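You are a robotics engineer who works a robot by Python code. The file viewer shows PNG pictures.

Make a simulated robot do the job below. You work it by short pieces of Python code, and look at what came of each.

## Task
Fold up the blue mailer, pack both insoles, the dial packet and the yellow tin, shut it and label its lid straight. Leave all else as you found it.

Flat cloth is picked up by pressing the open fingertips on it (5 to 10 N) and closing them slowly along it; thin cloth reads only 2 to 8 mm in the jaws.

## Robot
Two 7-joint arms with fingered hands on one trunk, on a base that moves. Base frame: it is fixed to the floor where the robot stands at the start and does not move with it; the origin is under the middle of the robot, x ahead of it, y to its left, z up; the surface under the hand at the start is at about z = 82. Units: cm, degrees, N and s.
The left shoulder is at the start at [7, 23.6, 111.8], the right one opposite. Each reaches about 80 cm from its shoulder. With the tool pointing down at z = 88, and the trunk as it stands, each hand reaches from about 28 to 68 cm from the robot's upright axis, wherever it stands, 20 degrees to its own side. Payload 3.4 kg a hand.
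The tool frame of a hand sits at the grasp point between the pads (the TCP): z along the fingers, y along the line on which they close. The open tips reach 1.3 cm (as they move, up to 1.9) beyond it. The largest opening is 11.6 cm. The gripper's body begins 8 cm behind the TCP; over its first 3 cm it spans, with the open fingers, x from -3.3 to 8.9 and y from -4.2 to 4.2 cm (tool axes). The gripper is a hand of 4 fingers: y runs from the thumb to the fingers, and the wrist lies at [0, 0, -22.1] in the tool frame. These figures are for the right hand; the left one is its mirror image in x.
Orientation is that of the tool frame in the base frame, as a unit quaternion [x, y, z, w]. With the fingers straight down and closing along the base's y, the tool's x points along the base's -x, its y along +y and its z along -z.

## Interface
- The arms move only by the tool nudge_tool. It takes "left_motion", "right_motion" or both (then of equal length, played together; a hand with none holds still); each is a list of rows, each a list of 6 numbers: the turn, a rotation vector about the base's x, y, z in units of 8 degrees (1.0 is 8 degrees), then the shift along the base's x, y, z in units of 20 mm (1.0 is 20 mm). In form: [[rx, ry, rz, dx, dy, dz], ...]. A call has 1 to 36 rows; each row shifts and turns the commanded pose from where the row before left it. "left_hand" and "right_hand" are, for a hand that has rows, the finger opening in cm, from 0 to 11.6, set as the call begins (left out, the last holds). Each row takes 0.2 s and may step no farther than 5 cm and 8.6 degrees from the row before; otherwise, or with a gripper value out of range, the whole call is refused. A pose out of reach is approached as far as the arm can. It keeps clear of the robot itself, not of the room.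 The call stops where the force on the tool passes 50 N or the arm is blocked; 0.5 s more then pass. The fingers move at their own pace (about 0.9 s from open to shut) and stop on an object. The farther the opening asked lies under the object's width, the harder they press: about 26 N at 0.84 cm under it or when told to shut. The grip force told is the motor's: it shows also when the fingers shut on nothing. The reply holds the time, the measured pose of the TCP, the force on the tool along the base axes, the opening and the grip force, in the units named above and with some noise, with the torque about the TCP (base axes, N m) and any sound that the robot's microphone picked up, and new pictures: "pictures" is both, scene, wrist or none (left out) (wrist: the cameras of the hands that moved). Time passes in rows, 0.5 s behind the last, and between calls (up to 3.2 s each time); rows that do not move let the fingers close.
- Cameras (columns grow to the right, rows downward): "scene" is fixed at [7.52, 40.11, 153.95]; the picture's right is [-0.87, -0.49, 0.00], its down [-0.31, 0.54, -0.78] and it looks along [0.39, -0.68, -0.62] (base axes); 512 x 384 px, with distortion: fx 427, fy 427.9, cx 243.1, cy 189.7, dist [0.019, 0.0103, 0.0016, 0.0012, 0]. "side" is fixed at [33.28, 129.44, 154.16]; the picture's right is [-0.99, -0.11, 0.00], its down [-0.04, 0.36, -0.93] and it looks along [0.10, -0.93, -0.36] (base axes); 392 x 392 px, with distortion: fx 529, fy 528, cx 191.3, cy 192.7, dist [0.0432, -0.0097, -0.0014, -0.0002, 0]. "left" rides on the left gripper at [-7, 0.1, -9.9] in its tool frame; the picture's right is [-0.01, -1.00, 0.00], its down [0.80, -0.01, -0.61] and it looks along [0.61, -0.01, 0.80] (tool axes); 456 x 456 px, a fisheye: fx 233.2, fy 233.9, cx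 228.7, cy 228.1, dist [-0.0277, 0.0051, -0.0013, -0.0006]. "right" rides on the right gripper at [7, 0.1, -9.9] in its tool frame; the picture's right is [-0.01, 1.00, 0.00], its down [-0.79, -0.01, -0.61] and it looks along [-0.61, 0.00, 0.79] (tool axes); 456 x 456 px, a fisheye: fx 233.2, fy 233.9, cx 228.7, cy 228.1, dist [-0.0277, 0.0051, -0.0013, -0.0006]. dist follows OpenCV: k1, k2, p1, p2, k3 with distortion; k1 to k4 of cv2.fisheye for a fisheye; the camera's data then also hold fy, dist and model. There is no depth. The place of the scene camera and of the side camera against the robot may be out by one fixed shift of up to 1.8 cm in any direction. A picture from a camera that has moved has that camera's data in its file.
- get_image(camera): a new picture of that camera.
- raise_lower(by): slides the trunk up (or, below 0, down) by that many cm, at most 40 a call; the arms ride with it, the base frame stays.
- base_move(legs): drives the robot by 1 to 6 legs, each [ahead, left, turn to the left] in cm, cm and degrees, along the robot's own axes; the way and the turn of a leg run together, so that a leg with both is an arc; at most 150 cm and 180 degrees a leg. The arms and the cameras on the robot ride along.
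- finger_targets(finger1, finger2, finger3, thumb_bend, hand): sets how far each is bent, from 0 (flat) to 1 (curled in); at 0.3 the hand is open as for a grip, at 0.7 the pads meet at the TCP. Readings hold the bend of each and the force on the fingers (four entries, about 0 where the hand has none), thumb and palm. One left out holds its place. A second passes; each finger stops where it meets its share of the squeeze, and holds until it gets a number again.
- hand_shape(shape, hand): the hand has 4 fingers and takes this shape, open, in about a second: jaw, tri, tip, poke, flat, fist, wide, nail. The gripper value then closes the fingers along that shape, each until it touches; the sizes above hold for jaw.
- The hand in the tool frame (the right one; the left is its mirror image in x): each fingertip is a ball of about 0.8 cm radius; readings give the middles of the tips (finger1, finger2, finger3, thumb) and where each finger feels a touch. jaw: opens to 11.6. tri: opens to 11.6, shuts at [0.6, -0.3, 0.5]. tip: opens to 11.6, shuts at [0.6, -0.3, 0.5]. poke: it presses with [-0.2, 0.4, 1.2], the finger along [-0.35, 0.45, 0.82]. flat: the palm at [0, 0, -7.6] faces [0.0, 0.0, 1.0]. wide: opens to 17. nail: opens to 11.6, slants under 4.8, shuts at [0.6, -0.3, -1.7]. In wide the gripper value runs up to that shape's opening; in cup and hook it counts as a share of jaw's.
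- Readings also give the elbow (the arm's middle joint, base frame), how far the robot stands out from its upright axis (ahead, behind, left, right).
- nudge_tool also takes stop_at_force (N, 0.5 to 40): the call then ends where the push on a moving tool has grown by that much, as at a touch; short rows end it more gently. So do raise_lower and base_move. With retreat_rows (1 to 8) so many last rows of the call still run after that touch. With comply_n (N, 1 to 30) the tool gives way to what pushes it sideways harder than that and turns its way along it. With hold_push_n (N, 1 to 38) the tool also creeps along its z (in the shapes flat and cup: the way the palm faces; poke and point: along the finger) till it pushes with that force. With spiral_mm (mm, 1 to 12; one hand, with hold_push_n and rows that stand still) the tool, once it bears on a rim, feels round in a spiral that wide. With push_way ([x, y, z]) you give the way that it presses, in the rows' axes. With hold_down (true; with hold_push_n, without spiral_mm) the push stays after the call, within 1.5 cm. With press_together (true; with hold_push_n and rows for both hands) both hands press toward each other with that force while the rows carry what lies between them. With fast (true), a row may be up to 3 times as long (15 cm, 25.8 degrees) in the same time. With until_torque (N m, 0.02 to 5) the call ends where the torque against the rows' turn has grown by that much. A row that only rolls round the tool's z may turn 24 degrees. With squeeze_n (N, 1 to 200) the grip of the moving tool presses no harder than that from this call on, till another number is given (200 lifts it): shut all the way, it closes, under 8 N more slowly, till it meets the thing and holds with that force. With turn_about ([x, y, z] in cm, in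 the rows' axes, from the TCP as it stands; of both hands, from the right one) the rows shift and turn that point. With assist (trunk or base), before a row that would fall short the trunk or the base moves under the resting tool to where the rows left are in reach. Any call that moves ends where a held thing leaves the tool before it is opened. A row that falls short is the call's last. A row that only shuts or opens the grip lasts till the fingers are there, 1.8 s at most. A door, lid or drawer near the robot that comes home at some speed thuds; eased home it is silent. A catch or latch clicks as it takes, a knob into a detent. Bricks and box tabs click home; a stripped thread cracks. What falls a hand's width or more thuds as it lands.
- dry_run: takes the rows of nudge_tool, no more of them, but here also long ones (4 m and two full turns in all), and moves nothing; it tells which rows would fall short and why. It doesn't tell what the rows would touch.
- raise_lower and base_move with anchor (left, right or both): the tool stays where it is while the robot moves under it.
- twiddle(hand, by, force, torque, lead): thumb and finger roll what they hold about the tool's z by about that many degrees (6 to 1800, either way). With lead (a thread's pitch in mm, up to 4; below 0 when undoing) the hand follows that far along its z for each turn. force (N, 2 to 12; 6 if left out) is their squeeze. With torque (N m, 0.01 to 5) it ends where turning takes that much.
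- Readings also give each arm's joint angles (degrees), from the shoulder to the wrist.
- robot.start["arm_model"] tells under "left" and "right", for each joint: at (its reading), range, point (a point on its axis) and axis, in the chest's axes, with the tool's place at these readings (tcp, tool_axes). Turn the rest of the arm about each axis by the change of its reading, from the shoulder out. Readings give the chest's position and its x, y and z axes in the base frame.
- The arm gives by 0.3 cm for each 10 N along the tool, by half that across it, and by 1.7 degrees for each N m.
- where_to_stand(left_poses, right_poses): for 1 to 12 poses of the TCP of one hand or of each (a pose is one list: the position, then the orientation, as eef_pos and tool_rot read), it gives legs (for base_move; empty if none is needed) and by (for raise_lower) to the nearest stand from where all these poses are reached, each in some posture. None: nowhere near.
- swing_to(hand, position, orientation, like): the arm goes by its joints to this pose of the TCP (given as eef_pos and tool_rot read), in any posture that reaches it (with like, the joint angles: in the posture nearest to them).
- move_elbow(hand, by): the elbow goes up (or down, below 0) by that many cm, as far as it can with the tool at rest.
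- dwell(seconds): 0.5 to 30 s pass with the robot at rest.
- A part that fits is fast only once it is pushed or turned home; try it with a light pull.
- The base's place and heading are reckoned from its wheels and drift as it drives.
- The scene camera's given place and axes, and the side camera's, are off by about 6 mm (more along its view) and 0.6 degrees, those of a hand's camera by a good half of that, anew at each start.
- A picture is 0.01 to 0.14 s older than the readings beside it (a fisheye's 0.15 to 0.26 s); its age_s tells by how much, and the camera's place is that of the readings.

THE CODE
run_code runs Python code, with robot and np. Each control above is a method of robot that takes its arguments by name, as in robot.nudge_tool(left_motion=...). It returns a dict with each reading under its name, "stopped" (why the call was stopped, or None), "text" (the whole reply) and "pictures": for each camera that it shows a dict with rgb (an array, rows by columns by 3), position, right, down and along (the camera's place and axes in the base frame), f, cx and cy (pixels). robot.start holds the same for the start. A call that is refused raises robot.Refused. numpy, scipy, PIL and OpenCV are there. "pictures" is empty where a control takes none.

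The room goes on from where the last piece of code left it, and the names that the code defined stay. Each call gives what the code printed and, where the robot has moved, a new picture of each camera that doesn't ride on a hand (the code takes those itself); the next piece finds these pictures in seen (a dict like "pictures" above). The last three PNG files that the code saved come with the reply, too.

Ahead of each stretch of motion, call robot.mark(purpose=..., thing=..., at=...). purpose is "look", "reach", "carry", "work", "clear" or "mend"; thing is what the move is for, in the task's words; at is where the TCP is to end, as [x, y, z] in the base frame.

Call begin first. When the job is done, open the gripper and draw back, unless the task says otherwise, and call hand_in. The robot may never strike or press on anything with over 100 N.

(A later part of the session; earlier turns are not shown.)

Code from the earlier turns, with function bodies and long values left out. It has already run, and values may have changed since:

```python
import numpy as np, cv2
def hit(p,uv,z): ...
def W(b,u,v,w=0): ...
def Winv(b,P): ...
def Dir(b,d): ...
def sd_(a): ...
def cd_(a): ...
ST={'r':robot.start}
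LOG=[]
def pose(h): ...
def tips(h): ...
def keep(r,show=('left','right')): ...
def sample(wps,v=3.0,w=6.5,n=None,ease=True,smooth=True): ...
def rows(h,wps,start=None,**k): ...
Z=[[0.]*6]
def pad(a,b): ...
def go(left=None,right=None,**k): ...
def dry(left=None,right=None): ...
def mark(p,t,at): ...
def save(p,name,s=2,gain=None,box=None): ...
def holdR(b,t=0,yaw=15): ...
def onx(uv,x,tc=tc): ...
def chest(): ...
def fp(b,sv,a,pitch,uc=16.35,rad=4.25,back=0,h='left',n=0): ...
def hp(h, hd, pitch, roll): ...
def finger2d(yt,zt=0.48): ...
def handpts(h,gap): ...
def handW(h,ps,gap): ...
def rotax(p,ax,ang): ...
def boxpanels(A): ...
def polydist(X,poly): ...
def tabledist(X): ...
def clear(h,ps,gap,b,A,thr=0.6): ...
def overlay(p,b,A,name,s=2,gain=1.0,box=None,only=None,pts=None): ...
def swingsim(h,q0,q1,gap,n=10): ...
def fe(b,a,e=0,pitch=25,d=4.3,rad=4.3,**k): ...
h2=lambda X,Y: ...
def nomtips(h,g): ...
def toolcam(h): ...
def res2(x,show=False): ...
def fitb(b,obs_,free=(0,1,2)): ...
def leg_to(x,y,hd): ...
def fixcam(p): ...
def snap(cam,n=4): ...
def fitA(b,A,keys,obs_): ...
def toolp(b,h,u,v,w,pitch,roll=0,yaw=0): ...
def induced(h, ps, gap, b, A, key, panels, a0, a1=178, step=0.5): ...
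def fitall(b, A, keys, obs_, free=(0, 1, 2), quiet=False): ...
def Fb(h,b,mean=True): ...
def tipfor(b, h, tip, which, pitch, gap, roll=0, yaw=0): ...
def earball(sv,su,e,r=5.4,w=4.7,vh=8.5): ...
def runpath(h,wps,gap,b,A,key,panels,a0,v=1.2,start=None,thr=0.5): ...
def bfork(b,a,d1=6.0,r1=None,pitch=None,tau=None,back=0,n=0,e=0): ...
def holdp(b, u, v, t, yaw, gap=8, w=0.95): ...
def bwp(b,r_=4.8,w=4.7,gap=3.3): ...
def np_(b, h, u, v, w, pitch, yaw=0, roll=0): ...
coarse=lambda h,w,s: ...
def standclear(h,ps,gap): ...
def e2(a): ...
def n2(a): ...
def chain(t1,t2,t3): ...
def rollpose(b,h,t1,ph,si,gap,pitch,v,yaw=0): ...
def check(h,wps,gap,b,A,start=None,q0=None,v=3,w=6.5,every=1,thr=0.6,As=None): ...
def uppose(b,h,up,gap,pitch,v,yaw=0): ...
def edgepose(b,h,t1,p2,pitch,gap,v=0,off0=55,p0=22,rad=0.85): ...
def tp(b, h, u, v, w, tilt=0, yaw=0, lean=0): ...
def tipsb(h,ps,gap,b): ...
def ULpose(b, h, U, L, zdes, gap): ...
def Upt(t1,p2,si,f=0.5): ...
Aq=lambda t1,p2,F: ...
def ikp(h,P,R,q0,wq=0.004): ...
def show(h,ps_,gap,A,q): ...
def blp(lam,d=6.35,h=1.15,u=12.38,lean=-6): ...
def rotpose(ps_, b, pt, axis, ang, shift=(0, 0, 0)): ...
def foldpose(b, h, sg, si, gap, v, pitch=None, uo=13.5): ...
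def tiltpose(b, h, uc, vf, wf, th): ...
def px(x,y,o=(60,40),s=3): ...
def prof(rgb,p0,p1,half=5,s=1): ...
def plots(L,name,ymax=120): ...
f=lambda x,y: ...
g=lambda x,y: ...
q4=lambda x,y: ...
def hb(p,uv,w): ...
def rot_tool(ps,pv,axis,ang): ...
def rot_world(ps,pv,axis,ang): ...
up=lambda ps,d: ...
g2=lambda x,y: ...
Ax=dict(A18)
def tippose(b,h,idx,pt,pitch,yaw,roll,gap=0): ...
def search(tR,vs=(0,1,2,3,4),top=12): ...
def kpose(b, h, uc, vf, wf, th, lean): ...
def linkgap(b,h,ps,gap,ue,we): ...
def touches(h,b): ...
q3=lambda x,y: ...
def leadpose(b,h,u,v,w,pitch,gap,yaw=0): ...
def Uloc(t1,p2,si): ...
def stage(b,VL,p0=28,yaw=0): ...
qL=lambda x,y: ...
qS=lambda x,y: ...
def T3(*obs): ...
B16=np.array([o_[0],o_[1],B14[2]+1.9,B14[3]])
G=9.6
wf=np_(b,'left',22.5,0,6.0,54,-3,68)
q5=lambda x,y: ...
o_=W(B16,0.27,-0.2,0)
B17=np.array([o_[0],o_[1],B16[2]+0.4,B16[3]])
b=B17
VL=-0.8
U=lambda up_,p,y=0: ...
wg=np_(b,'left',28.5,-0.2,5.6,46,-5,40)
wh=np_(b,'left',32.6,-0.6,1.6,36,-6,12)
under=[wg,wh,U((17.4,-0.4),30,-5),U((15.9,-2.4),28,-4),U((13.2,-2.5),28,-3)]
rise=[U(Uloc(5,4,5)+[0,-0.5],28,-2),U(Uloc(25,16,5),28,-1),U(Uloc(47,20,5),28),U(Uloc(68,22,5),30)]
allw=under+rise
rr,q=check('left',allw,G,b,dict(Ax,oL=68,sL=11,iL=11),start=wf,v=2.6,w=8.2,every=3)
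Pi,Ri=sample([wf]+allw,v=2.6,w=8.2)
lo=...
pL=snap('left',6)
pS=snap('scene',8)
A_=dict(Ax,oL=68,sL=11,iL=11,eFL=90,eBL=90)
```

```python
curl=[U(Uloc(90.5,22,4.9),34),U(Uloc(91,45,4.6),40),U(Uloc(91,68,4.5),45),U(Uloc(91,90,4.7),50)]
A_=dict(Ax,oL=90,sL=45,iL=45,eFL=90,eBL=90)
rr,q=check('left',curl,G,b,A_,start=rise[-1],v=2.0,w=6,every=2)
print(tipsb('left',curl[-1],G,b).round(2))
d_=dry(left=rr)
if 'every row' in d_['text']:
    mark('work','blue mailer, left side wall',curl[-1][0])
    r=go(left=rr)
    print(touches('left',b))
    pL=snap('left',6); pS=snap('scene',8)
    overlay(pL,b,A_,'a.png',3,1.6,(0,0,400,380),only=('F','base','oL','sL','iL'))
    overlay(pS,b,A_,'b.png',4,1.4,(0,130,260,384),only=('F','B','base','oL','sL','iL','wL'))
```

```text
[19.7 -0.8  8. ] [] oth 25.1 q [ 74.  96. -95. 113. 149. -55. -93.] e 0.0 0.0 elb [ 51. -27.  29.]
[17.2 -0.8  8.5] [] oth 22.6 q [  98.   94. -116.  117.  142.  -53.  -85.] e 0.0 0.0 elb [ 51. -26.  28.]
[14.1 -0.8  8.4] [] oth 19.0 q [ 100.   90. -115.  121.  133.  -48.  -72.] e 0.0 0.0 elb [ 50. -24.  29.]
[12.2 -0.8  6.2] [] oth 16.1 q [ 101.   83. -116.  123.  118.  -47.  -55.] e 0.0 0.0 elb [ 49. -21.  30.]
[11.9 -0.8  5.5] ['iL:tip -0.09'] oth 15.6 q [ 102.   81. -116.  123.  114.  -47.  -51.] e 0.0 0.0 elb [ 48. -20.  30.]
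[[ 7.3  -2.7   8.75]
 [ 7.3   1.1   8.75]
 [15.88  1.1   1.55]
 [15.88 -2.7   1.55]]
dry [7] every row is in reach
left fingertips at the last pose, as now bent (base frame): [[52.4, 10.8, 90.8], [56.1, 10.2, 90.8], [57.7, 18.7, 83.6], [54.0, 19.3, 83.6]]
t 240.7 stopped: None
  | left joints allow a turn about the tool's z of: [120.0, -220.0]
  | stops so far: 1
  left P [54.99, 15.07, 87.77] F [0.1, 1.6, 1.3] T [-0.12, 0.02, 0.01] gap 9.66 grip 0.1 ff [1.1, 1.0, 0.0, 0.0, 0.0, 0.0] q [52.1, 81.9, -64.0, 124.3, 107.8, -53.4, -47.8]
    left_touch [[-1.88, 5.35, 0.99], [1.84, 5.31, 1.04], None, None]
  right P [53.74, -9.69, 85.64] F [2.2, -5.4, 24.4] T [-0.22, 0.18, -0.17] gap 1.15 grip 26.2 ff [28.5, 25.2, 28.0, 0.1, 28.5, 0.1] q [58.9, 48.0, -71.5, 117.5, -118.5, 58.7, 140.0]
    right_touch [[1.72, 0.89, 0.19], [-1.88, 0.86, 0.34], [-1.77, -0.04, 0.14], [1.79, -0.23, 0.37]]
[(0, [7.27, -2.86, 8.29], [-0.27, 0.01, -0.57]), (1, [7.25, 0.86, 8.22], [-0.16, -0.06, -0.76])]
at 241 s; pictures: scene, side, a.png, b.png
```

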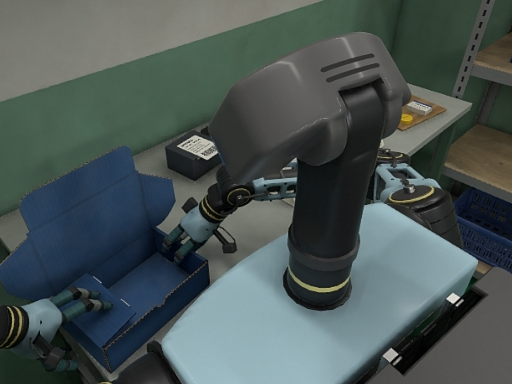

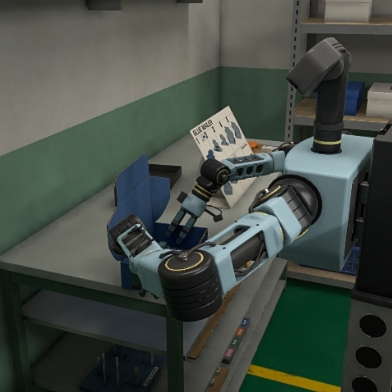

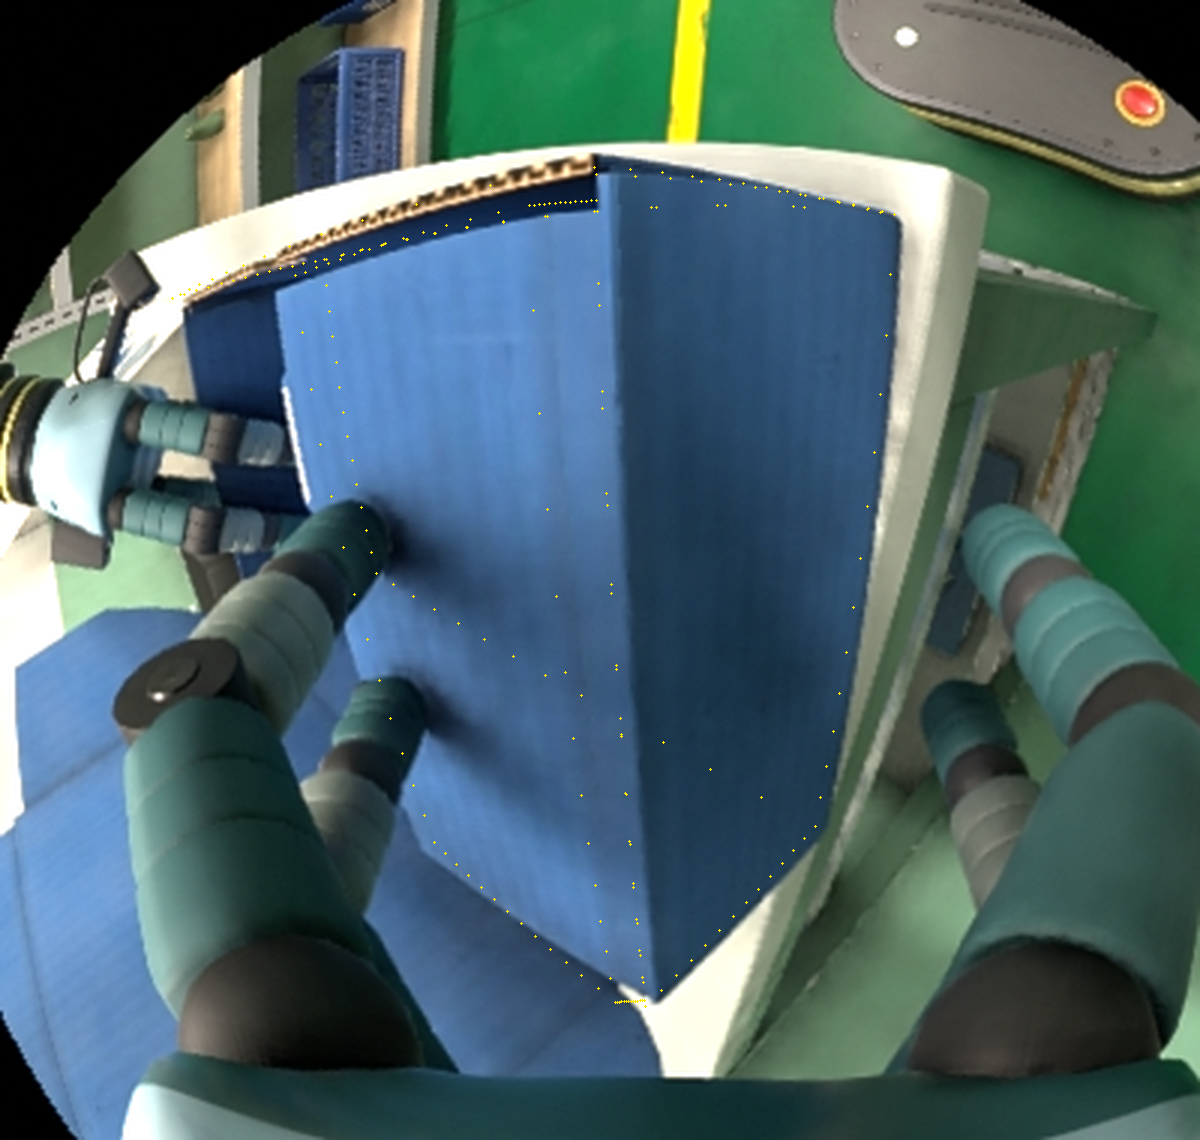

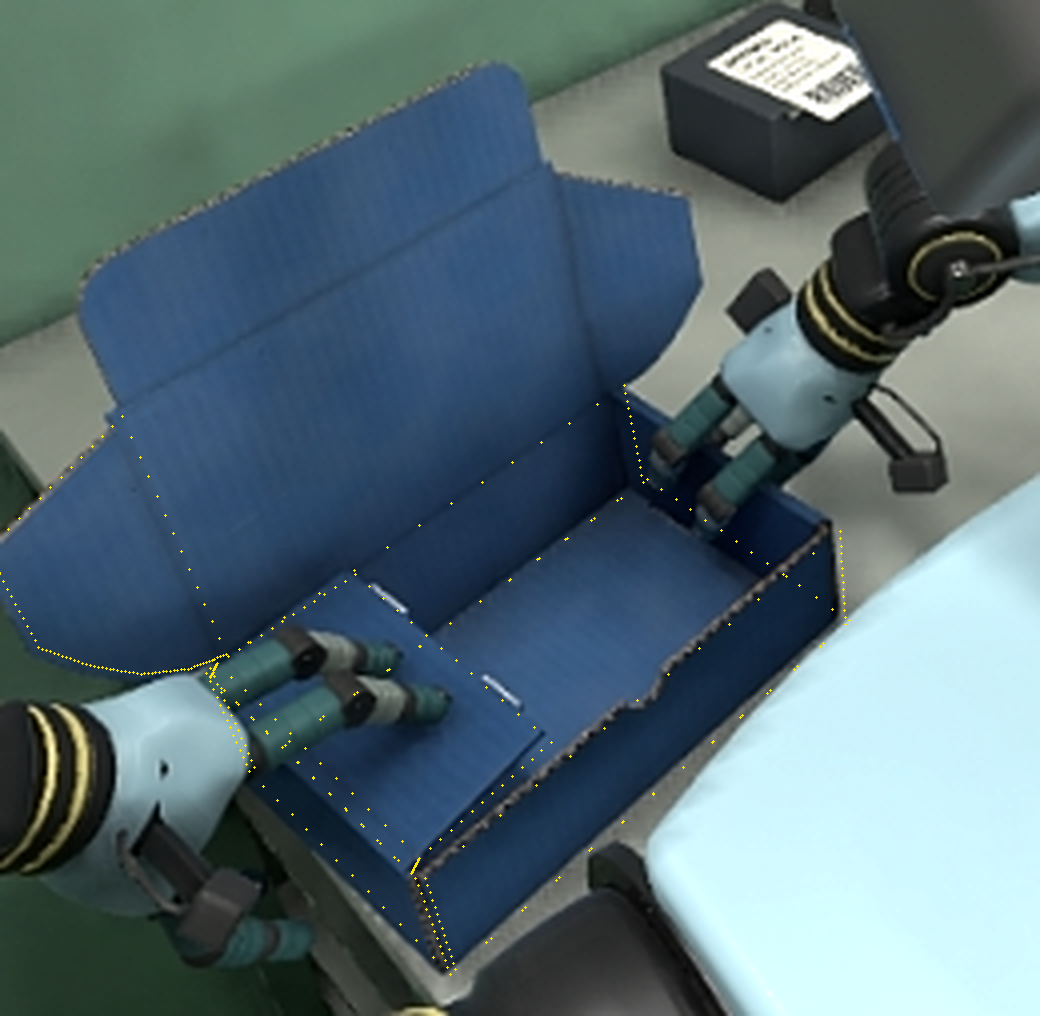

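```python
def Lpose(b,gap,Lu,Lw,pitch,v=VL):
    D=gap/2+0.8; return np_(b,'left',Lu-D*sd_(pitch),v,Lw+D*cd_(pitch),pitch)
f1=Lpose(b,5.6,13.45,2.8,61); f2=Lpose(b,3.1,13.25,2.7,61)
mark('work','blue mailer, left side wall',f2[0])
r=go(left=rows('left',[f1],start=curl[-1],n=3,ease=False),left_hand=5.6,squeeze_n=12)
print(Winv(b,tips('left')).round(2),touches('left',b))
ff=r['left_finger forces']
if max(ff[:2])<3.5:
    r=go(left=rows('left',[f2],start=f1,n=2,ease=False),left_hand=3.1,squeeze_n=12)
    print(Winv(b,tips('left')).round(2),touches('left',b))
pL=snap('left',6); pS=snap('scene',8)
A_=dict(Ax,oL=90,sL=70,iL=75,eFL=90,eBL=90)
overlay(pL,b,A_,'a.png',3,1.8,(0,0,400,380),only=('F','base','oL','sL','iL'))
overlay(pS,b,A_,'b.png',4,1.4,(0,130,260,384),only=('F','B','base','oL','sL','iL','wL'))
```

```text
t 241.9 stopped: None
  | left joints allow a turn about the tool's z of: [140.0, -200.0]
  | stops so far: 1
  left P [54.76, 13.64, 86.98] F [0.1, 0.9, 0.6] T [-0.02, -0.01, 0.05] gap 6.44 grip 5.2 ff [0.9, 0.9, 2.2, 0.1, 0.3, 0.0] q [56.9, 73.0, -64.7, 125.2, 93.3, -65.2, -31.8]
    left_touch [[-1.87, 3.91, 1.08], [1.89, 3.87, 1.12], [1.86, -3.17, 0.81], [-1.75, -2.98, 0.88]]
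  right P [53.75, -9.69, 85.64] F [0.0, -4.6, 23.8] T [-0.2, 0.18, -0.18] gap 1.15 grip 25.9 ff [28.7, 25.4, 28.2, 0.1, 28.6, 0.0] q [58.9, 47.9, -71.5, 117.5, -118.5, 58.7, 140.1]
    right_touch [[1.77, 0.87, 0.24], [-1.91, 0.94, 0.3], [-1.84, -0.01, 0.24], [1.81, -0.19, 0.32]]
[[ 6.46 -2.85  6.45]
 [ 6.46  0.92  6.43]
 [13.59  0.92  2.63]
 [13.61 -2.76  2.68]] [(0, [6.63, -2.83, 5.78], [0.17, 0.02, -0.67]), (1, [6.62, 0.93, 5.72], [0.16, 0.01, -0.71]), (2, [12.95, 0.94, 2.62], [-0.64, 0.02, -0.01]), (3, [12.77, -2.67, 2.65], [-0.83, 0.08, -0.02])]
t 243.2 stopped: stopped in row 2 (left hand): the held thing left the tool; the commanded pose is now the measured one
  | left joints allow a turn about the tool's z of: [140.0, -200.0]
  | stops so far: 1
  | stopped in row 2 (left hand): the held thing left the tool; the commanded pose is now the measured one
  left P [55.02, 14.43, 86.52] F [-0.4, -0.6, 0.3] T [0.04, 0.01, 0.05] gap 4.68 grip 5.5 ff [1.9, 1.8, 2.1, 0.0, 0.9, 0.0] q [56.0, 74.3, -64.7, 125.1, 93.6, -64.3, -33.3]
    left_touch [[-1.92, 3.04, 0.8], [1.92, 2.97, 0.82], [1.84, -2.18, 0.68], [-1.77, -2.18, 0.7]]
  right P [53.7, -9.58, 85.62] F [-1.5, 0.1, 3.0] T [-0.24, 0.07, -0.09] gap 1.14 grip 25.7 ff [26.3, 25.6, 25.9, 0.1, 25.1, 0.0] q [59.1, 47.9, -71.4, 117.9, -118.8, 59.4, 140.7]
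    right_touch [[1.81, 0.93, 0.18], [-1.99, 0.88, 0.31], [-1.82, -0.03, 0.16], [1.85, -0.18, 0.29]]
[[ 8.11 -2.67  5.78]
 [ 8.01  1.06  5.72]
 [13.63  1.06  2.69]
 [13.69 -2.57  2.76]] [(0, [8.35, -2.75, 5.15], [0.24, -0.08, -0.63]), (1, [8.38, 1.09, 5.09], [0.37, 0.03, -0.64]), (2, [12.97, 1.03, 2.74], [-0.66, -0.03, 0.06]), (3, [12.98, -2.58, 2.74], [-0.72, -0.01, -0.02])]
at 243 s; pictures: scene, side, a.png, b.png
```

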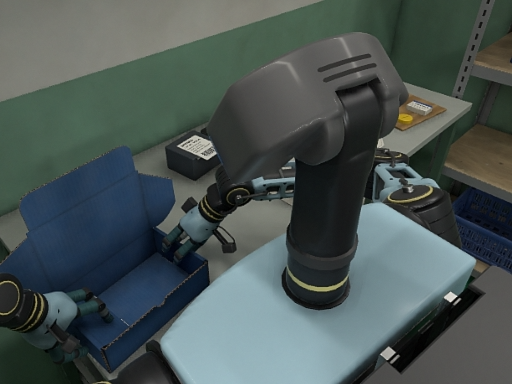

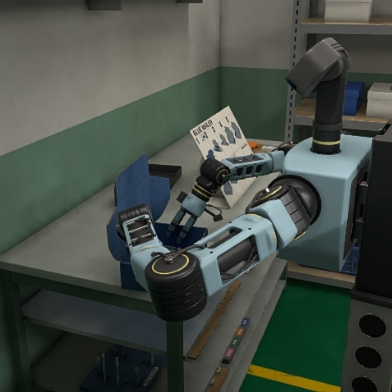

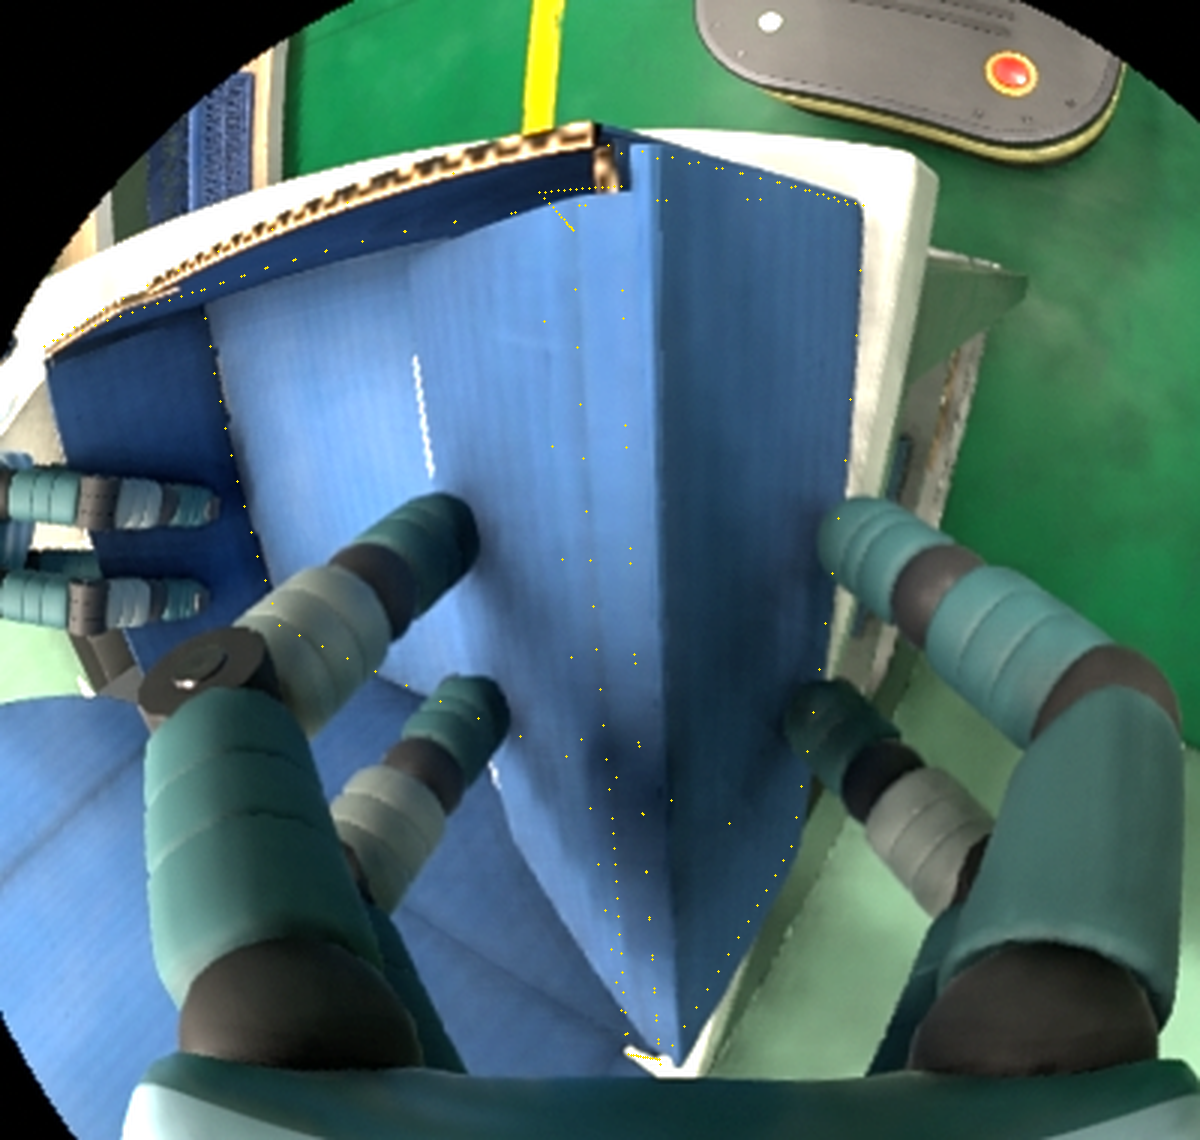

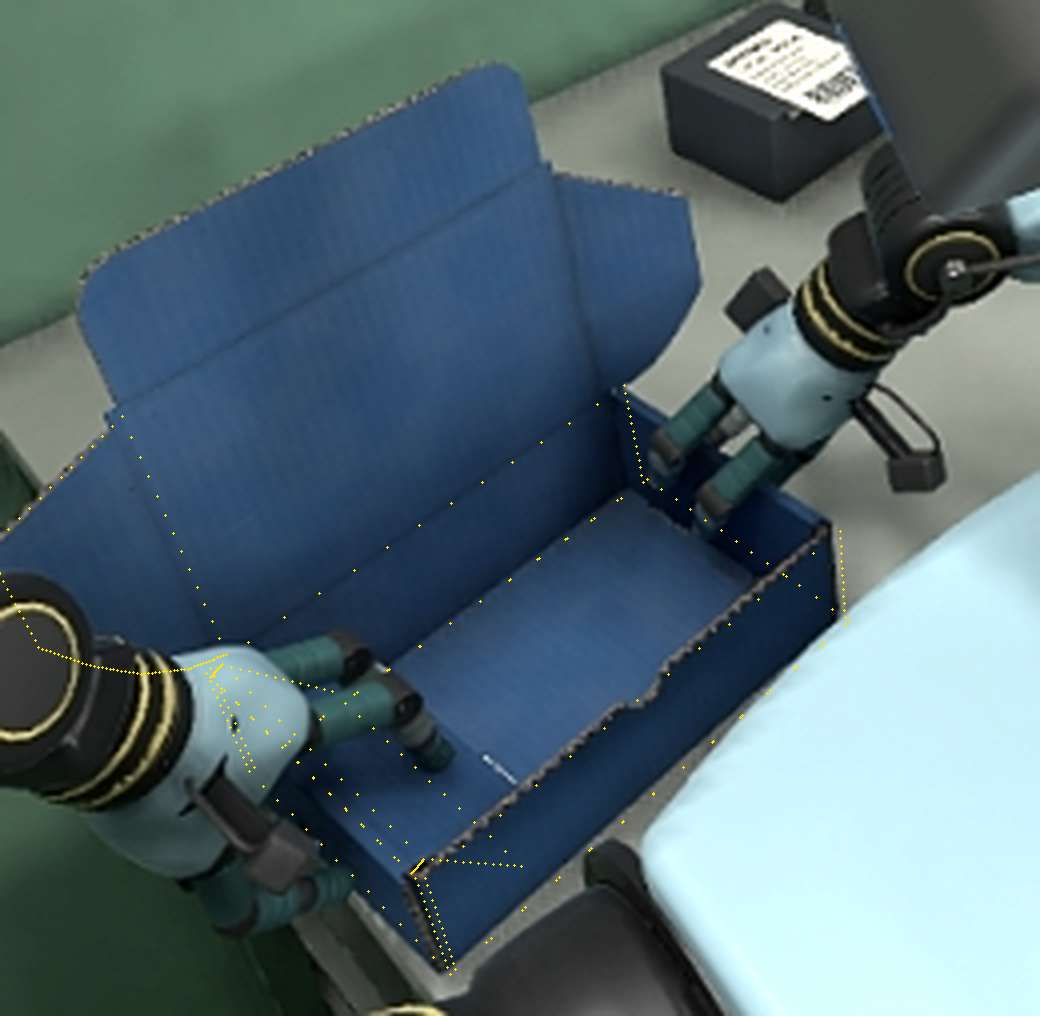

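```python
f2=Lpose(b,2.9,13.3,2.7,61)
r=go(left=rows('left',[f2],n=2,ease=False),right=[[0,0,0,0,0,-0.13]]*2,left_hand=2.9,squeeze_n=200)
print(Winv(b,tips('left')).round(2),touches('left',b))
pL=snap('left',6); pS=snap('scene',8)
A_=dict(Ax,oL=90,sL=70,iL=80,eFL=90,eBL=90)
overlay(pL,b,A_,'a.png',3,1.8,(0,0,400,380),only=('F','base','oL','sL','iL'))
```

```text
t 243.9 stopped: None
  | left joints allow a turn about the tool's z of: [130.0, -200.0]
  | right joints allow a turn about the tool's z of: [80.0, -350.0]
  | stops so far: 1
  left P [55.13, 14.44, 86.26] F [1.2, -1.7, 1.9] T [0.0, 0.01, 0.02] gap 4.52 grip 5.0 ff [2.0, 1.5, 1.7, 0.0, 0.9, 0.0] q [55.5, 74.7, -64.8, 125.1, 93.7, -63.4, -34.0]
    left_touch [[-1.85, 2.96, 0.82], [1.84, 2.97, 0.84], [1.85, -2.08, 0.66], [-1.85, -2.12, 0.66]]
  right P [53.7, -9.59, 85.58] F [-1.4, 0.3, 13.9] T [-0.18, 0.17, -0.1] gap 1.14 grip 26.1 ff [28.1, 26.1, 26.2, 0.0, 26.4, 0.0] q [58.8, 47.9, -71.4, 117.7, -119.0, 59.0, 140.4]
    right_touch [[1.87, 0.91, 0.22], [-1.92, 0.9, 0.29], [-1.81, -0.1, 0.23], [1.9, -0.25, 0.34]]
[[ 8.02 -2.62  5.43]
 [ 7.95  1.15  5.4 ]
 [13.52  1.21  2.56]
 [13.56 -2.49  2.41]] [(0, [8.44, -2.57, 4.84], [0.42, 0.04, -0.59]), (1, [8.4, 1.12, 4.84], [0.46, -0.04, -0.56]), (2, [12.91, 1.15, 2.55], [-0.61, -0.06, -0.01]), (3, [12.96, -2.55, 2.52], [-0.6, -0.06, 0.11])]
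at 244 s; pictures: scene, side, a.png
```

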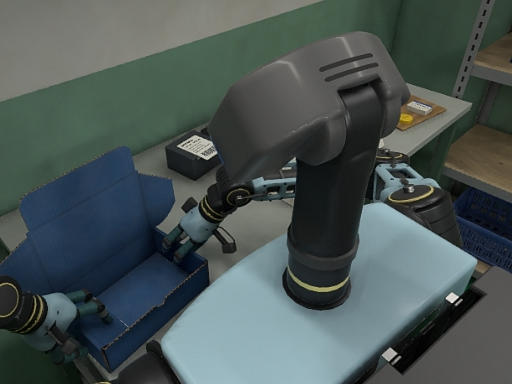

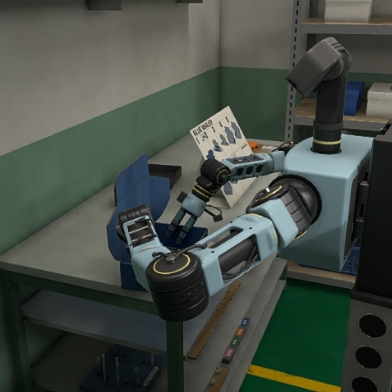

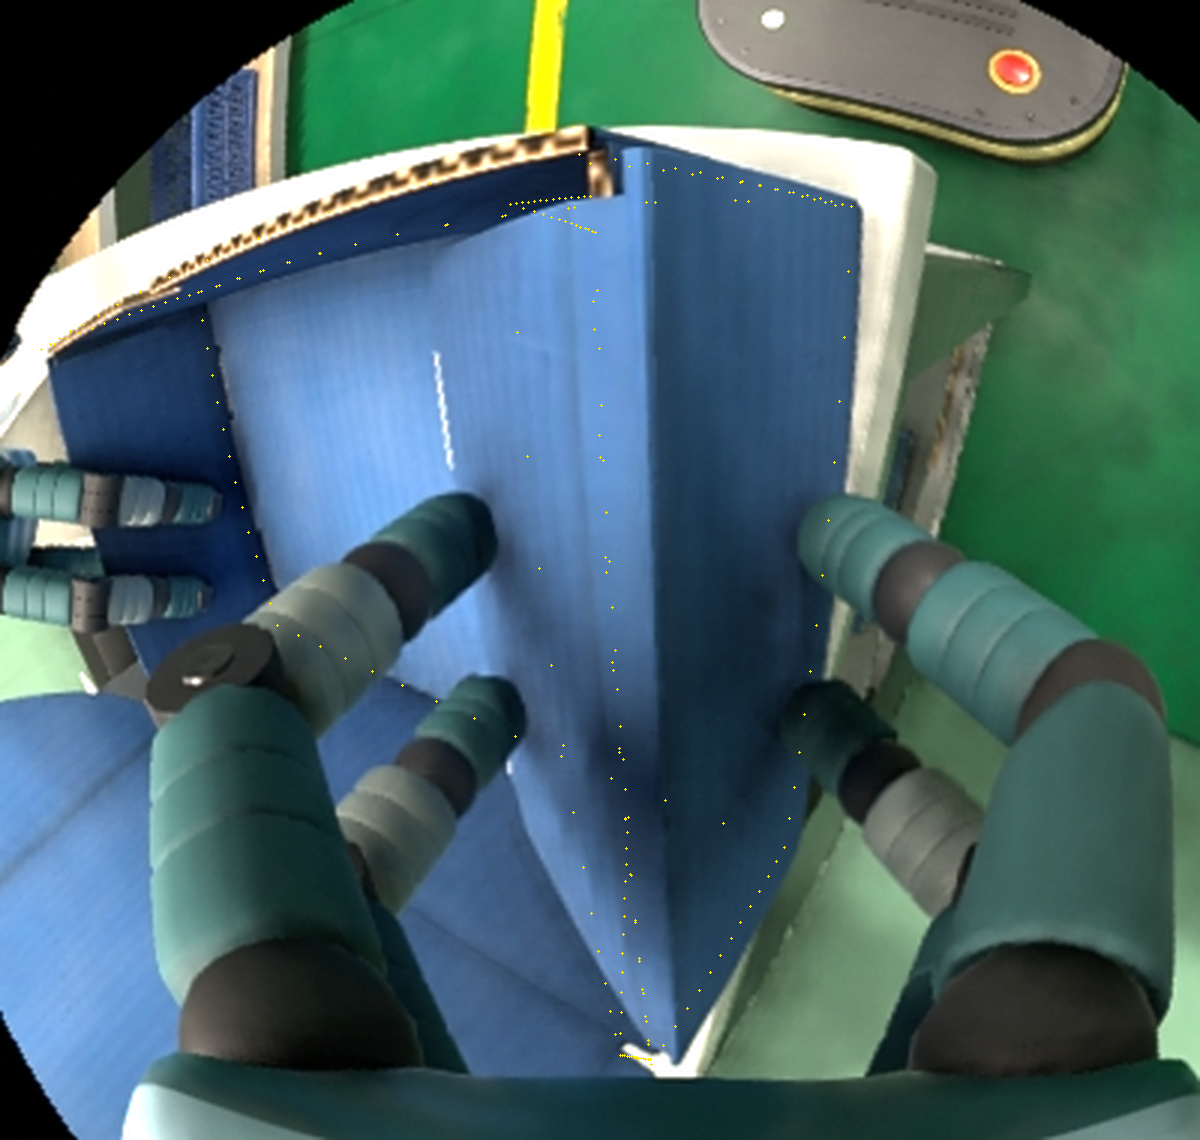

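```python
f3=np_(b,'left',12.2,VL,3.3,61)
print(Winv(b,f2[0]).round(2),Winv(b,f3[0]).round(2))
mark('work','blue mailer, left side wall',f3[0])
r=go(left=Z+rows('left',[f3],start=f2,n=6,ease=False),left_hand=0,squeeze_n=11)
print(Winv(b,tips('left')).round(2),touches('left',b))
pL=snap('left',6); pS=snap('scene',8)
A_=dict(Ax,oL=90,sL=70,iL=110,eFL=90,eBL=90)
overlay(pL,b,A_,'a.png',3,1.8,(0,0,400,380),only=('F','base','oL','sL','iL'))
```

```text
[11.56 -0.8   4.21] [12.43 -0.8   3.72]
t 245.4 stopped: stopped in row 5 (left hand): the held thing left the tool; the commanded pose is now the measured one
  | left joints allow a turn about the tool's z of: [130.0, -200.0]
  | stops so far: 1
  | stopped in row 5 (left hand): the held thing left the tool; the commanded pose is now the measured one
  left P [55.12, 14.75, 86.18] F [-0.2, -1.8, 1.9] T [0.0, 0.01, 0.04] gap 4.39 grip 4.9 ff [1.6, 1.3, 0.9, 0.0, 0.0, 0.0] q [55.2, 75.3, -64.8, 125.1, 93.9, -63.1, -34.6]
    left_touch [[-1.87, 2.89, 0.75], [1.75, 2.95, 0.72], [1.88, -1.7, 0.78], None]
  right P [53.74, -9.58, 85.62] F [-1.5, 1.7, 2.8] T [-0.19, 0.04, -0.07] gap 1.08 grip 26.0 ff [26.1, 26.0, 25.8, 0.0, 24.5, 0.0] q [59.0, 47.6, -71.4, 117.9, -119.2, 59.7, 140.8]
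    right_touch [[1.82, 0.93, 0.2], [-1.94, 0.84, 0.25], [-1.84, -0.14, 0.21], [1.86, -0.15, 0.32]]
[[ 8.32 -2.68  5.35]
 [ 8.41  1.12  5.32]
 [13.68  1.12  2.47]
 [13.78 -2.54  2.47]] [(0, [8.84, -2.66, 4.79], [0.51, 0.02, -0.56]), (1, [8.78, 0.96, 4.85], [0.37, -0.16, -0.47]), (2, [12.82, 1.12, 2.55], [-0.86, -0.0, 0.08])]
at 246 s; pictures: scene, side, a.png
```

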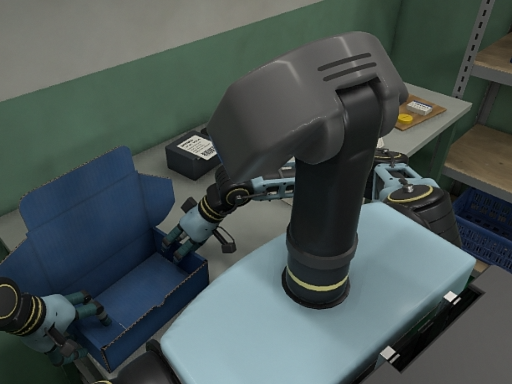

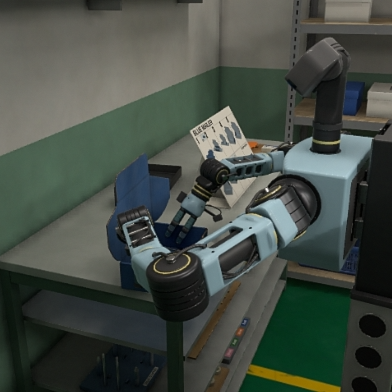

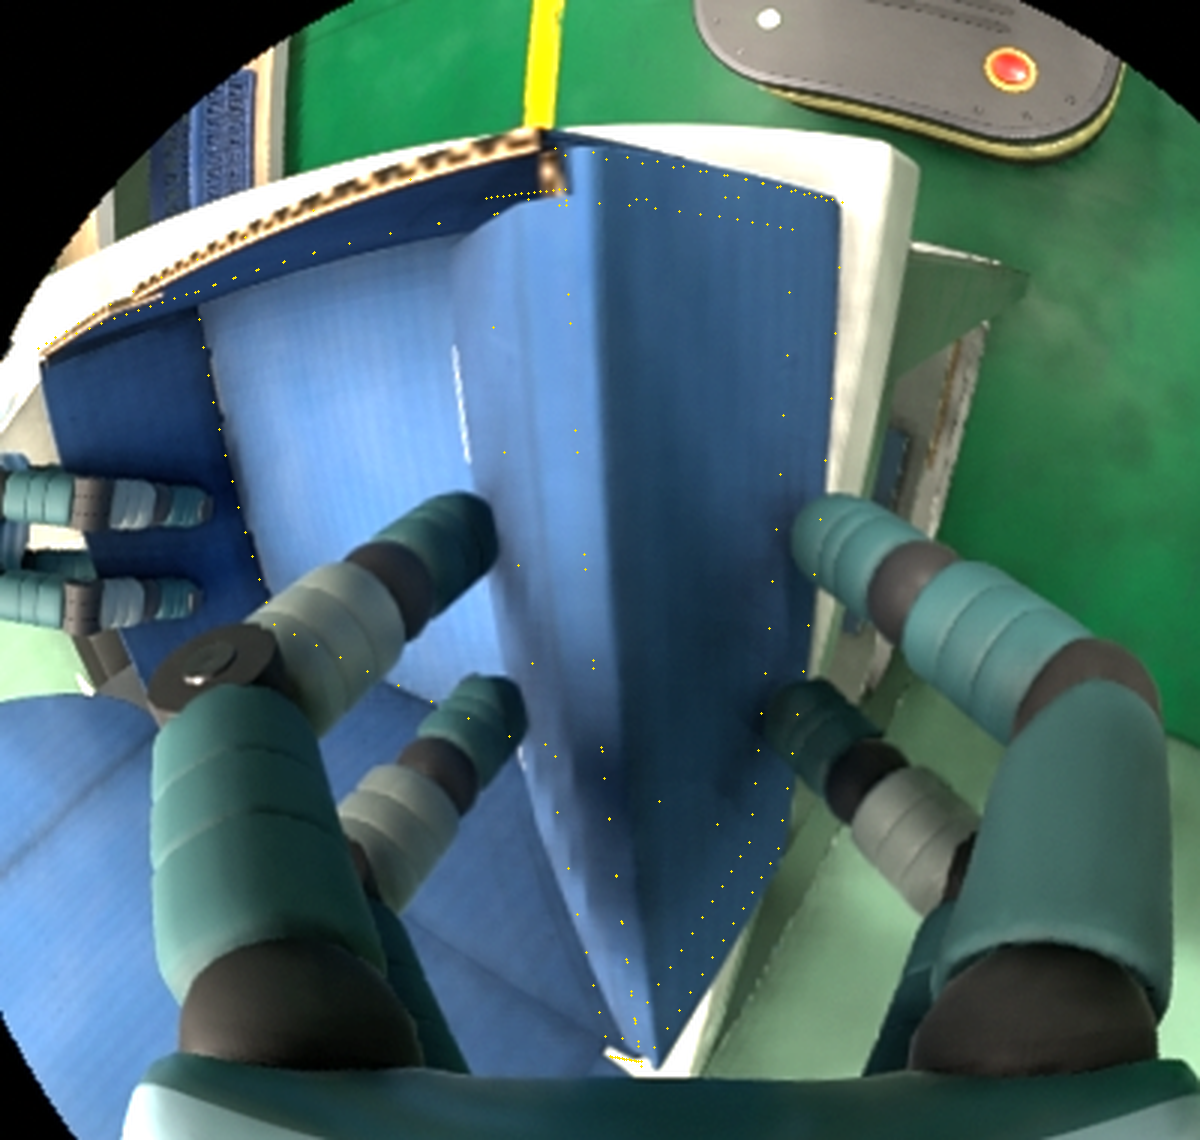

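```python
r0=robot.get_image(camera='left'); print({k:v for k,v in r0.items() if k not in('pictures',)})
pL=snap('left',6)
overlay(pL,b,A_,'a.png',3,1.8,(0,0,400,380),only=('F','base','oL','sL','iL'))
for L_ in LOG[-22:]:
    print(L_['clock'],L_['left_finger_gap'],L_['left_grasp_force'],np.array(L_['left_fingertips'])[:,1],'|',L_['right_finger_gap'],L_['right_grasp_force'],np.array(L_['right_fingertips'])[:,1])
```

```text
{'stopped': None, 'text': 'taken', 'taken': ''}
198.2 0.05 25.8 [ 1.44  1.15 -0.18 -0.1 ] | 1.49 1.8 [ 1.82  1.57 -1.17 -1.3 ]
201.3 0.05 25.7 [ 1.44  1.15 -0.18 -0.1 ] | 1.07 10.2 [ 1.19  1.26 -0.83 -0.75]
202.8 0.05 26.2 [ 1.44  1.15 -0.18 -0.1 ] | 1.04 6.2 [ 1.19  1.26 -0.9  -0.94]
203.9 0.05 25.9 [ 1.44  1.15 -0.18 -0.1 ] | 1.02 6.2 [ 1.19  1.26 -0.9  -0.94]
204.6 0.05 25.6 [ 1.44  1.15 -0.18 -0.1 ] | 1.08 25.6 [ 1.12  1.08 -0.81 -0.84]
207.2 1.0 0.0 [ 1.44  1.44 -0.48 -0.29] | 1.03 5.8 [ 1.29  1.31 -0.94 -0.91]
209.0 0.95 26.3 [ 0.82  0.74 -0.57 -0.47] | 1.02 6.6 [ 1.29  1.31 -0.94 -0.91]
211.2 0.96 25.6 [ 0.89  0.96 -0.4  -0.35] | 1.05 6.4 [ 1.34  1.21 -0.94 -0.91]
212.3 0.98 25.7 [ 0.83  0.96 -0.4  -0.35] | 1.1 26.4 [ 1.04  1.04 -0.94 -0.84]
213.7 0.98 25.8 [ 0.83  0.96 -0.4  -0.35] | 1.04 5.0 [ 1.11  1.18 -1.14 -1.08]
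217.9 0.94 26.2 [ 0.83  0.93 -0.32 -0.41] | 1.73 0.1 [ 1.58  1.71 -1.68 -1.71]
220.8 0.98 26.0 [ 0.93  0.93 -0.32 -0.41] | 0.89 11.4 [ 1.39  1.41 -0.77 -0.84]
222.6 0.96 25.9 [ 0.93  1.07 -0.27 -0.32] | 1.09 8.0 [ 1.4   1.41 -0.77 -0.82]
224.9 1.85 0.1 [ 1.72  1.8  -1.51 -1.61] | 1.15 26.1 [ 1.35  1.32 -0.44 -0.64]
228.4 2.01 0.0 [ 1.84  1.8  -1.78 -1.8 ] | 1.16 26.5 [ 1.35  1.39 -0.44 -0.64]
233.9 9.67 0.0 [ 5.58  5.61 -5.63 -5.56] | 1.15 26.1 [ 1.35  1.29 -0.44 -0.66]
238.7 9.65 0.1 [ 5.58  5.67 -5.63 -5.56] | 1.15 26.0 [ 1.35  1.29 -0.44 -0.66]
240.7 9.66 0.1 [ 5.51  5.67 -5.63 -5.56] | 1.15 26.2 [ 1.35  1.42 -0.44 -0.66]
241.9 6.44 5.2 [ 4.38  4.35 -3.73 -3.7 ] | 1.15 25.9 [ 1.35  1.42 -0.44 -0.66]
243.2 4.68 5.5 [ 3.55  3.6  -2.79 -2.8 ] | 1.14 25.7 [ 1.35  1.42 -0.44 -0.51]
243.9 4.52 5.0 [ 3.61  3.64 -2.61 -2.7 ] | 1.14 26.1 [ 1.35  1.42 -0.44 -0.51]
245.4 4.39 4.9 [ 3.61  3.5  -2.49 -2.56] | 1.08 26.0 [ 1.35  1.42 -0.44 -0.51]
at 248 s; pictures: a.png
```

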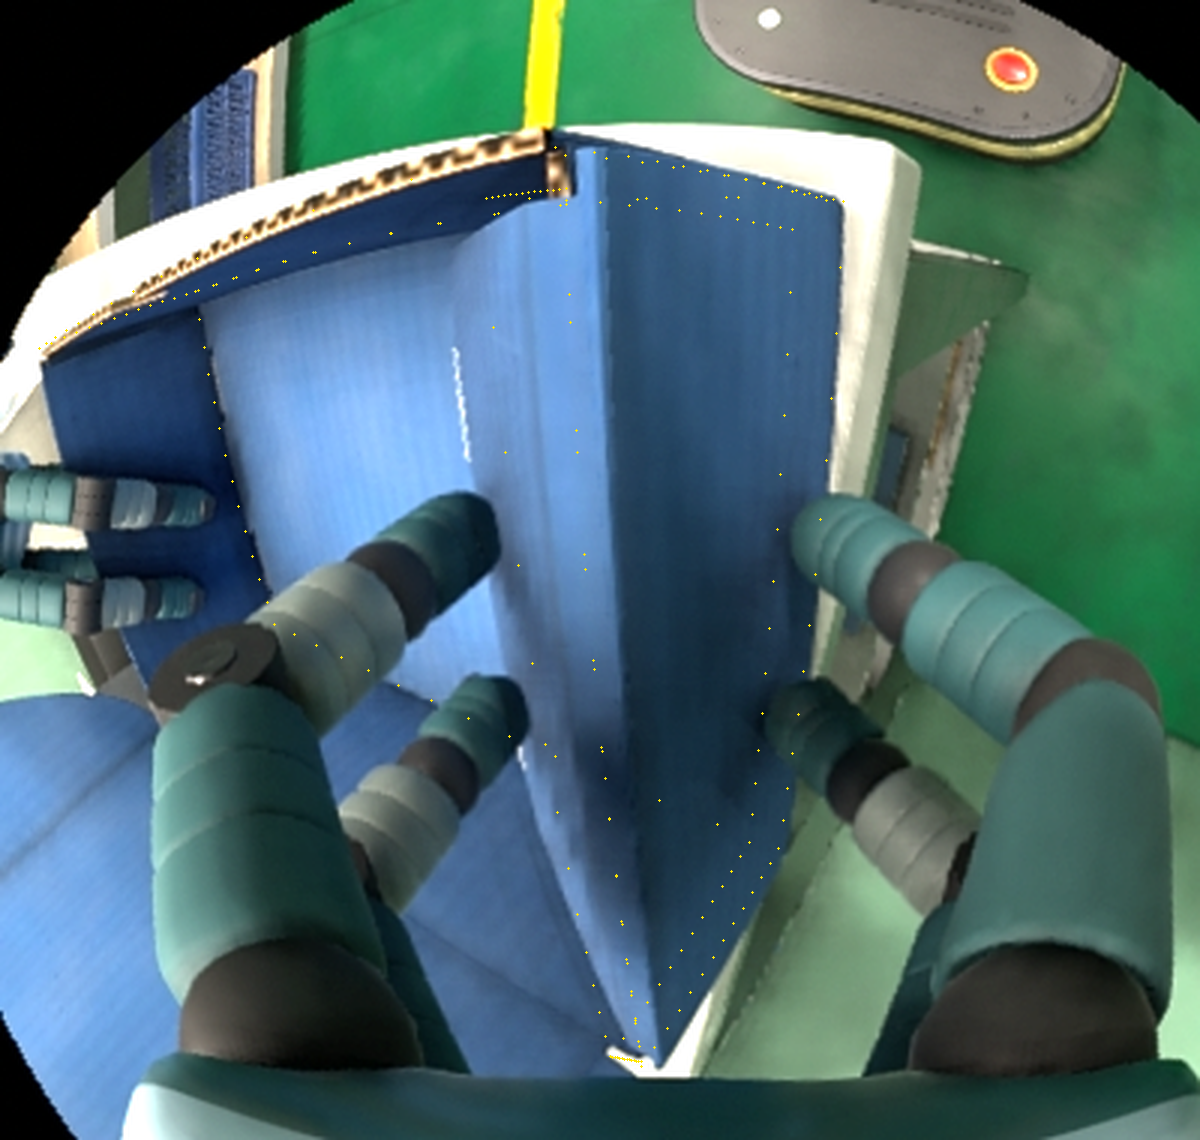

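```python
print(ST['r']['left_bend'])
uax=Dir(b,np.array([1.,0,0]))
mark('work','blue mailer, left side wall',pose('left')[0]-0.4*uax)
r=go(left=[[0,0,0,*(-0.2*uax/2)]]*2,right=[[0,0,0,0,0,-0.14]]*2,squeeze_n=200)
r=keep(robot.finger_targets(finger1=0.655,finger2=0.655,hand='left'))
print(r['left_bend']); print(Winv(b,tips('left')).round(2),touches('left',b))
pL=snap('left',6)
overlay(pL,b,A_,'a.png',3,1.8,(0,0,400,380),only=('F','base','oL','sL','iL'))
```

```text
[0.51, 0.51, 0.59, 0.57]
t 249.1 stopped: None
  | left joints allow a turn about the tool's z of: [130.0, -200.0]
  | right joints allow a turn about the tool's z of: [80.0, -350.0]
  | stops so far: 1
  left P [55.08, 14.49, 86.26] F [1.6, 2.2, 2.4] T [-0.02, -0.03, 0.07] gap 4.33 grip 4.8 ff [1.3, 1.0, 2.7, 0.0, 1.0, 0.0] q [55.3, 74.6, -64.8, 125.1, 93.3, -63.3, -33.8]
    left_touch [[-1.86, 2.74, 0.64], [1.8, 2.74, 0.8], [1.88, -2.17, 0.73], [-1.82, -2.02, 0.65]]
  right P [53.75, -9.58, 85.58] F [-1.8, -1.6, 15.6] T [-0.15, 0.18, -0.07] gap 1.09 grip 26.1 ff [27.2, 26.0, 26.6, 0.0, 26.6, 0.1] q [58.7, 47.7, -71.3, 117.7, -119.4, 59.2, 140.6]
    right_touch [[1.77, 0.99, 0.18], [-1.88, 0.87, 0.3], [-1.83, -0.08, 0.22], [1.97, -0.24, 0.32]]
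t 250.0 stopped: None
  | stops so far: 1
  left P [55.06, 14.45, 86.27] F [2.6, 2.3, 1.3] T [0.03, 0.02, 0.04] gap 4.13 grip 3.8 ff [1.6, 1.3, 3.2, 0.0, 1.2, 0.0] q [55.4, 74.5, -64.8, 125.0, 93.3, -63.4, -33.8]
    left_mean force [1.91, 1.43, 2.47]
    left_touch [[-1.87, 2.27, 0.78], [1.82, 2.22, 0.81], [1.9, -2.11, 0.82], [-1.75, -2.09, 0.67]]
  right P [53.75, -9.58, 85.58] F [-2.0, -1.3, 16.7] T [-0.14, 0.19, -0.1] gap 1.09 grip 26.3 ff [27.3, 26.2, 26.6, 0.0, 26.7, 0.1] q [58.7, 47.7, -71.3, 117.6, -119.3, 59.3, 140.6]
    right_mean force [-1.65, -1.01, 16.19]
    right_touch [[1.82, 0.86, 0.18], [-1.95, 0.95, 0.32], [-1.76, -0.12, 0.14], [1.88, -0.26, 0.33]]
[0.55, 0.56, 0.57, 0.56]
[[ 8.61 -2.63  4.99]
 [ 8.56  1.07  5.07]
 [13.58  1.11  2.48]
 [13.56 -2.48  2.52]] [(0, [9.06, -2.67, 4.55], [0.45, -0.04, -0.44]), (1, [9.07, 1.02, 4.51], [0.51, -0.04, -0.55]), (2, [12.85, 1.14, 2.41], [-0.72, 0.03, -0.07]), (3, [12.93, -2.51, 2.53], [-0.63, -0.03, 0.02])]
at 250 s; pictures: scene, side, a.png
```

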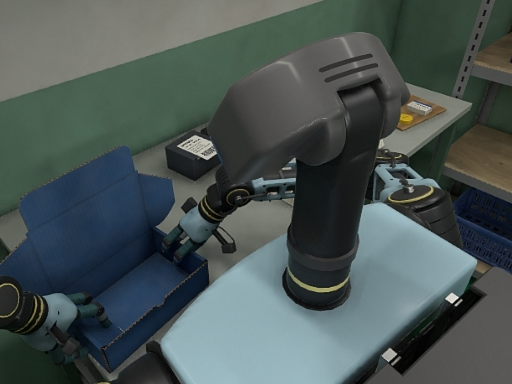

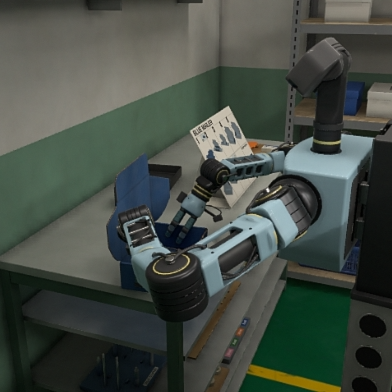

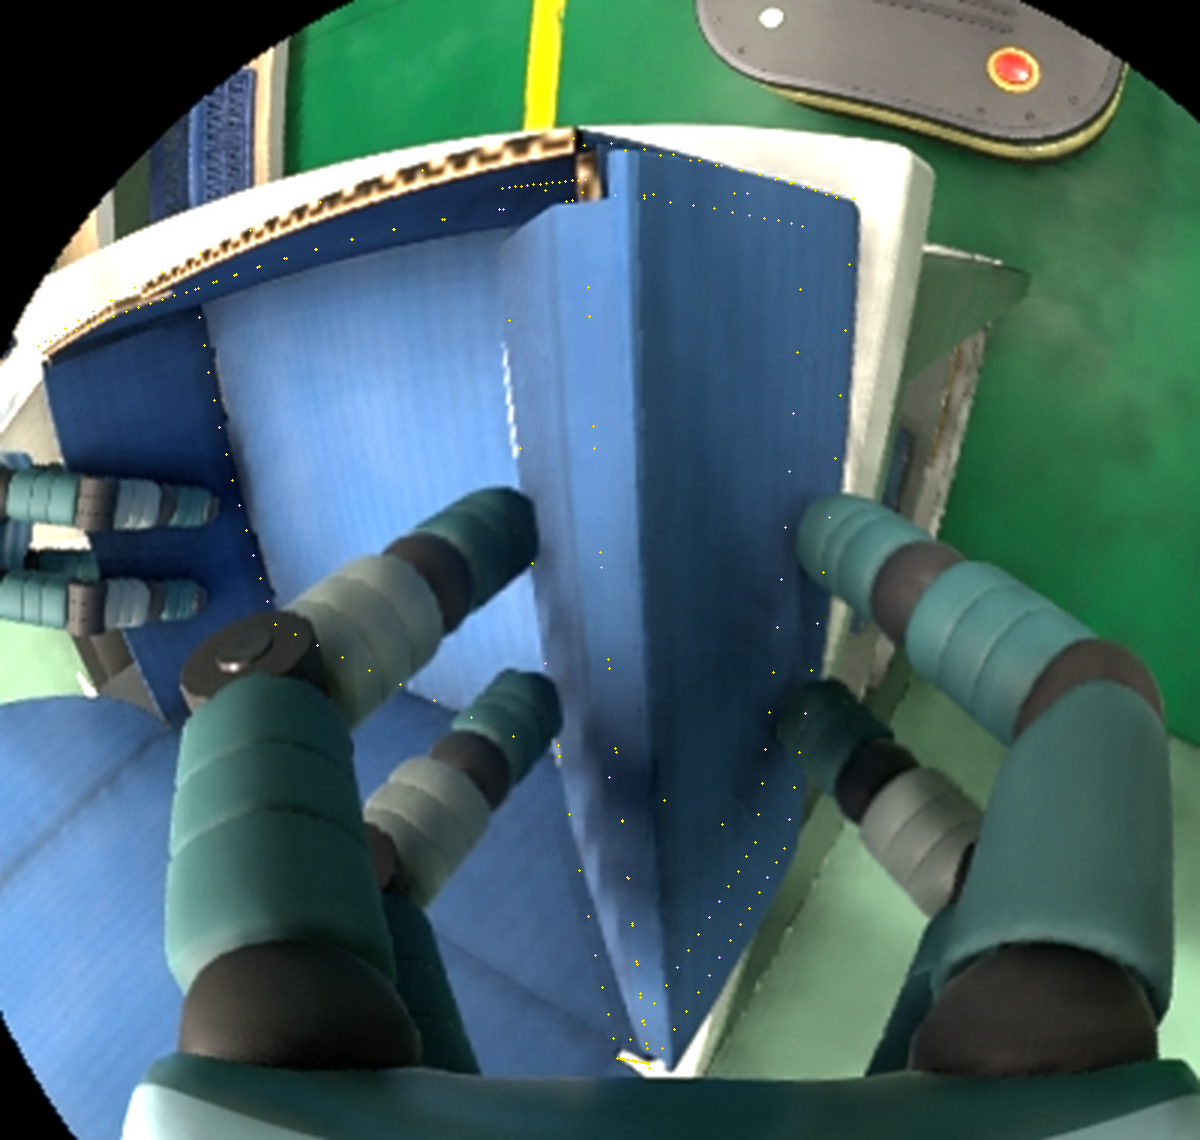

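```python
pL=snap('left',6)
overlay(pL,b,A_,'a.png',3,1.8,(0,0,400,380),only=('F','base','oL','sL','iL'))
```

```text
at 250 s; pictures: a.png
```

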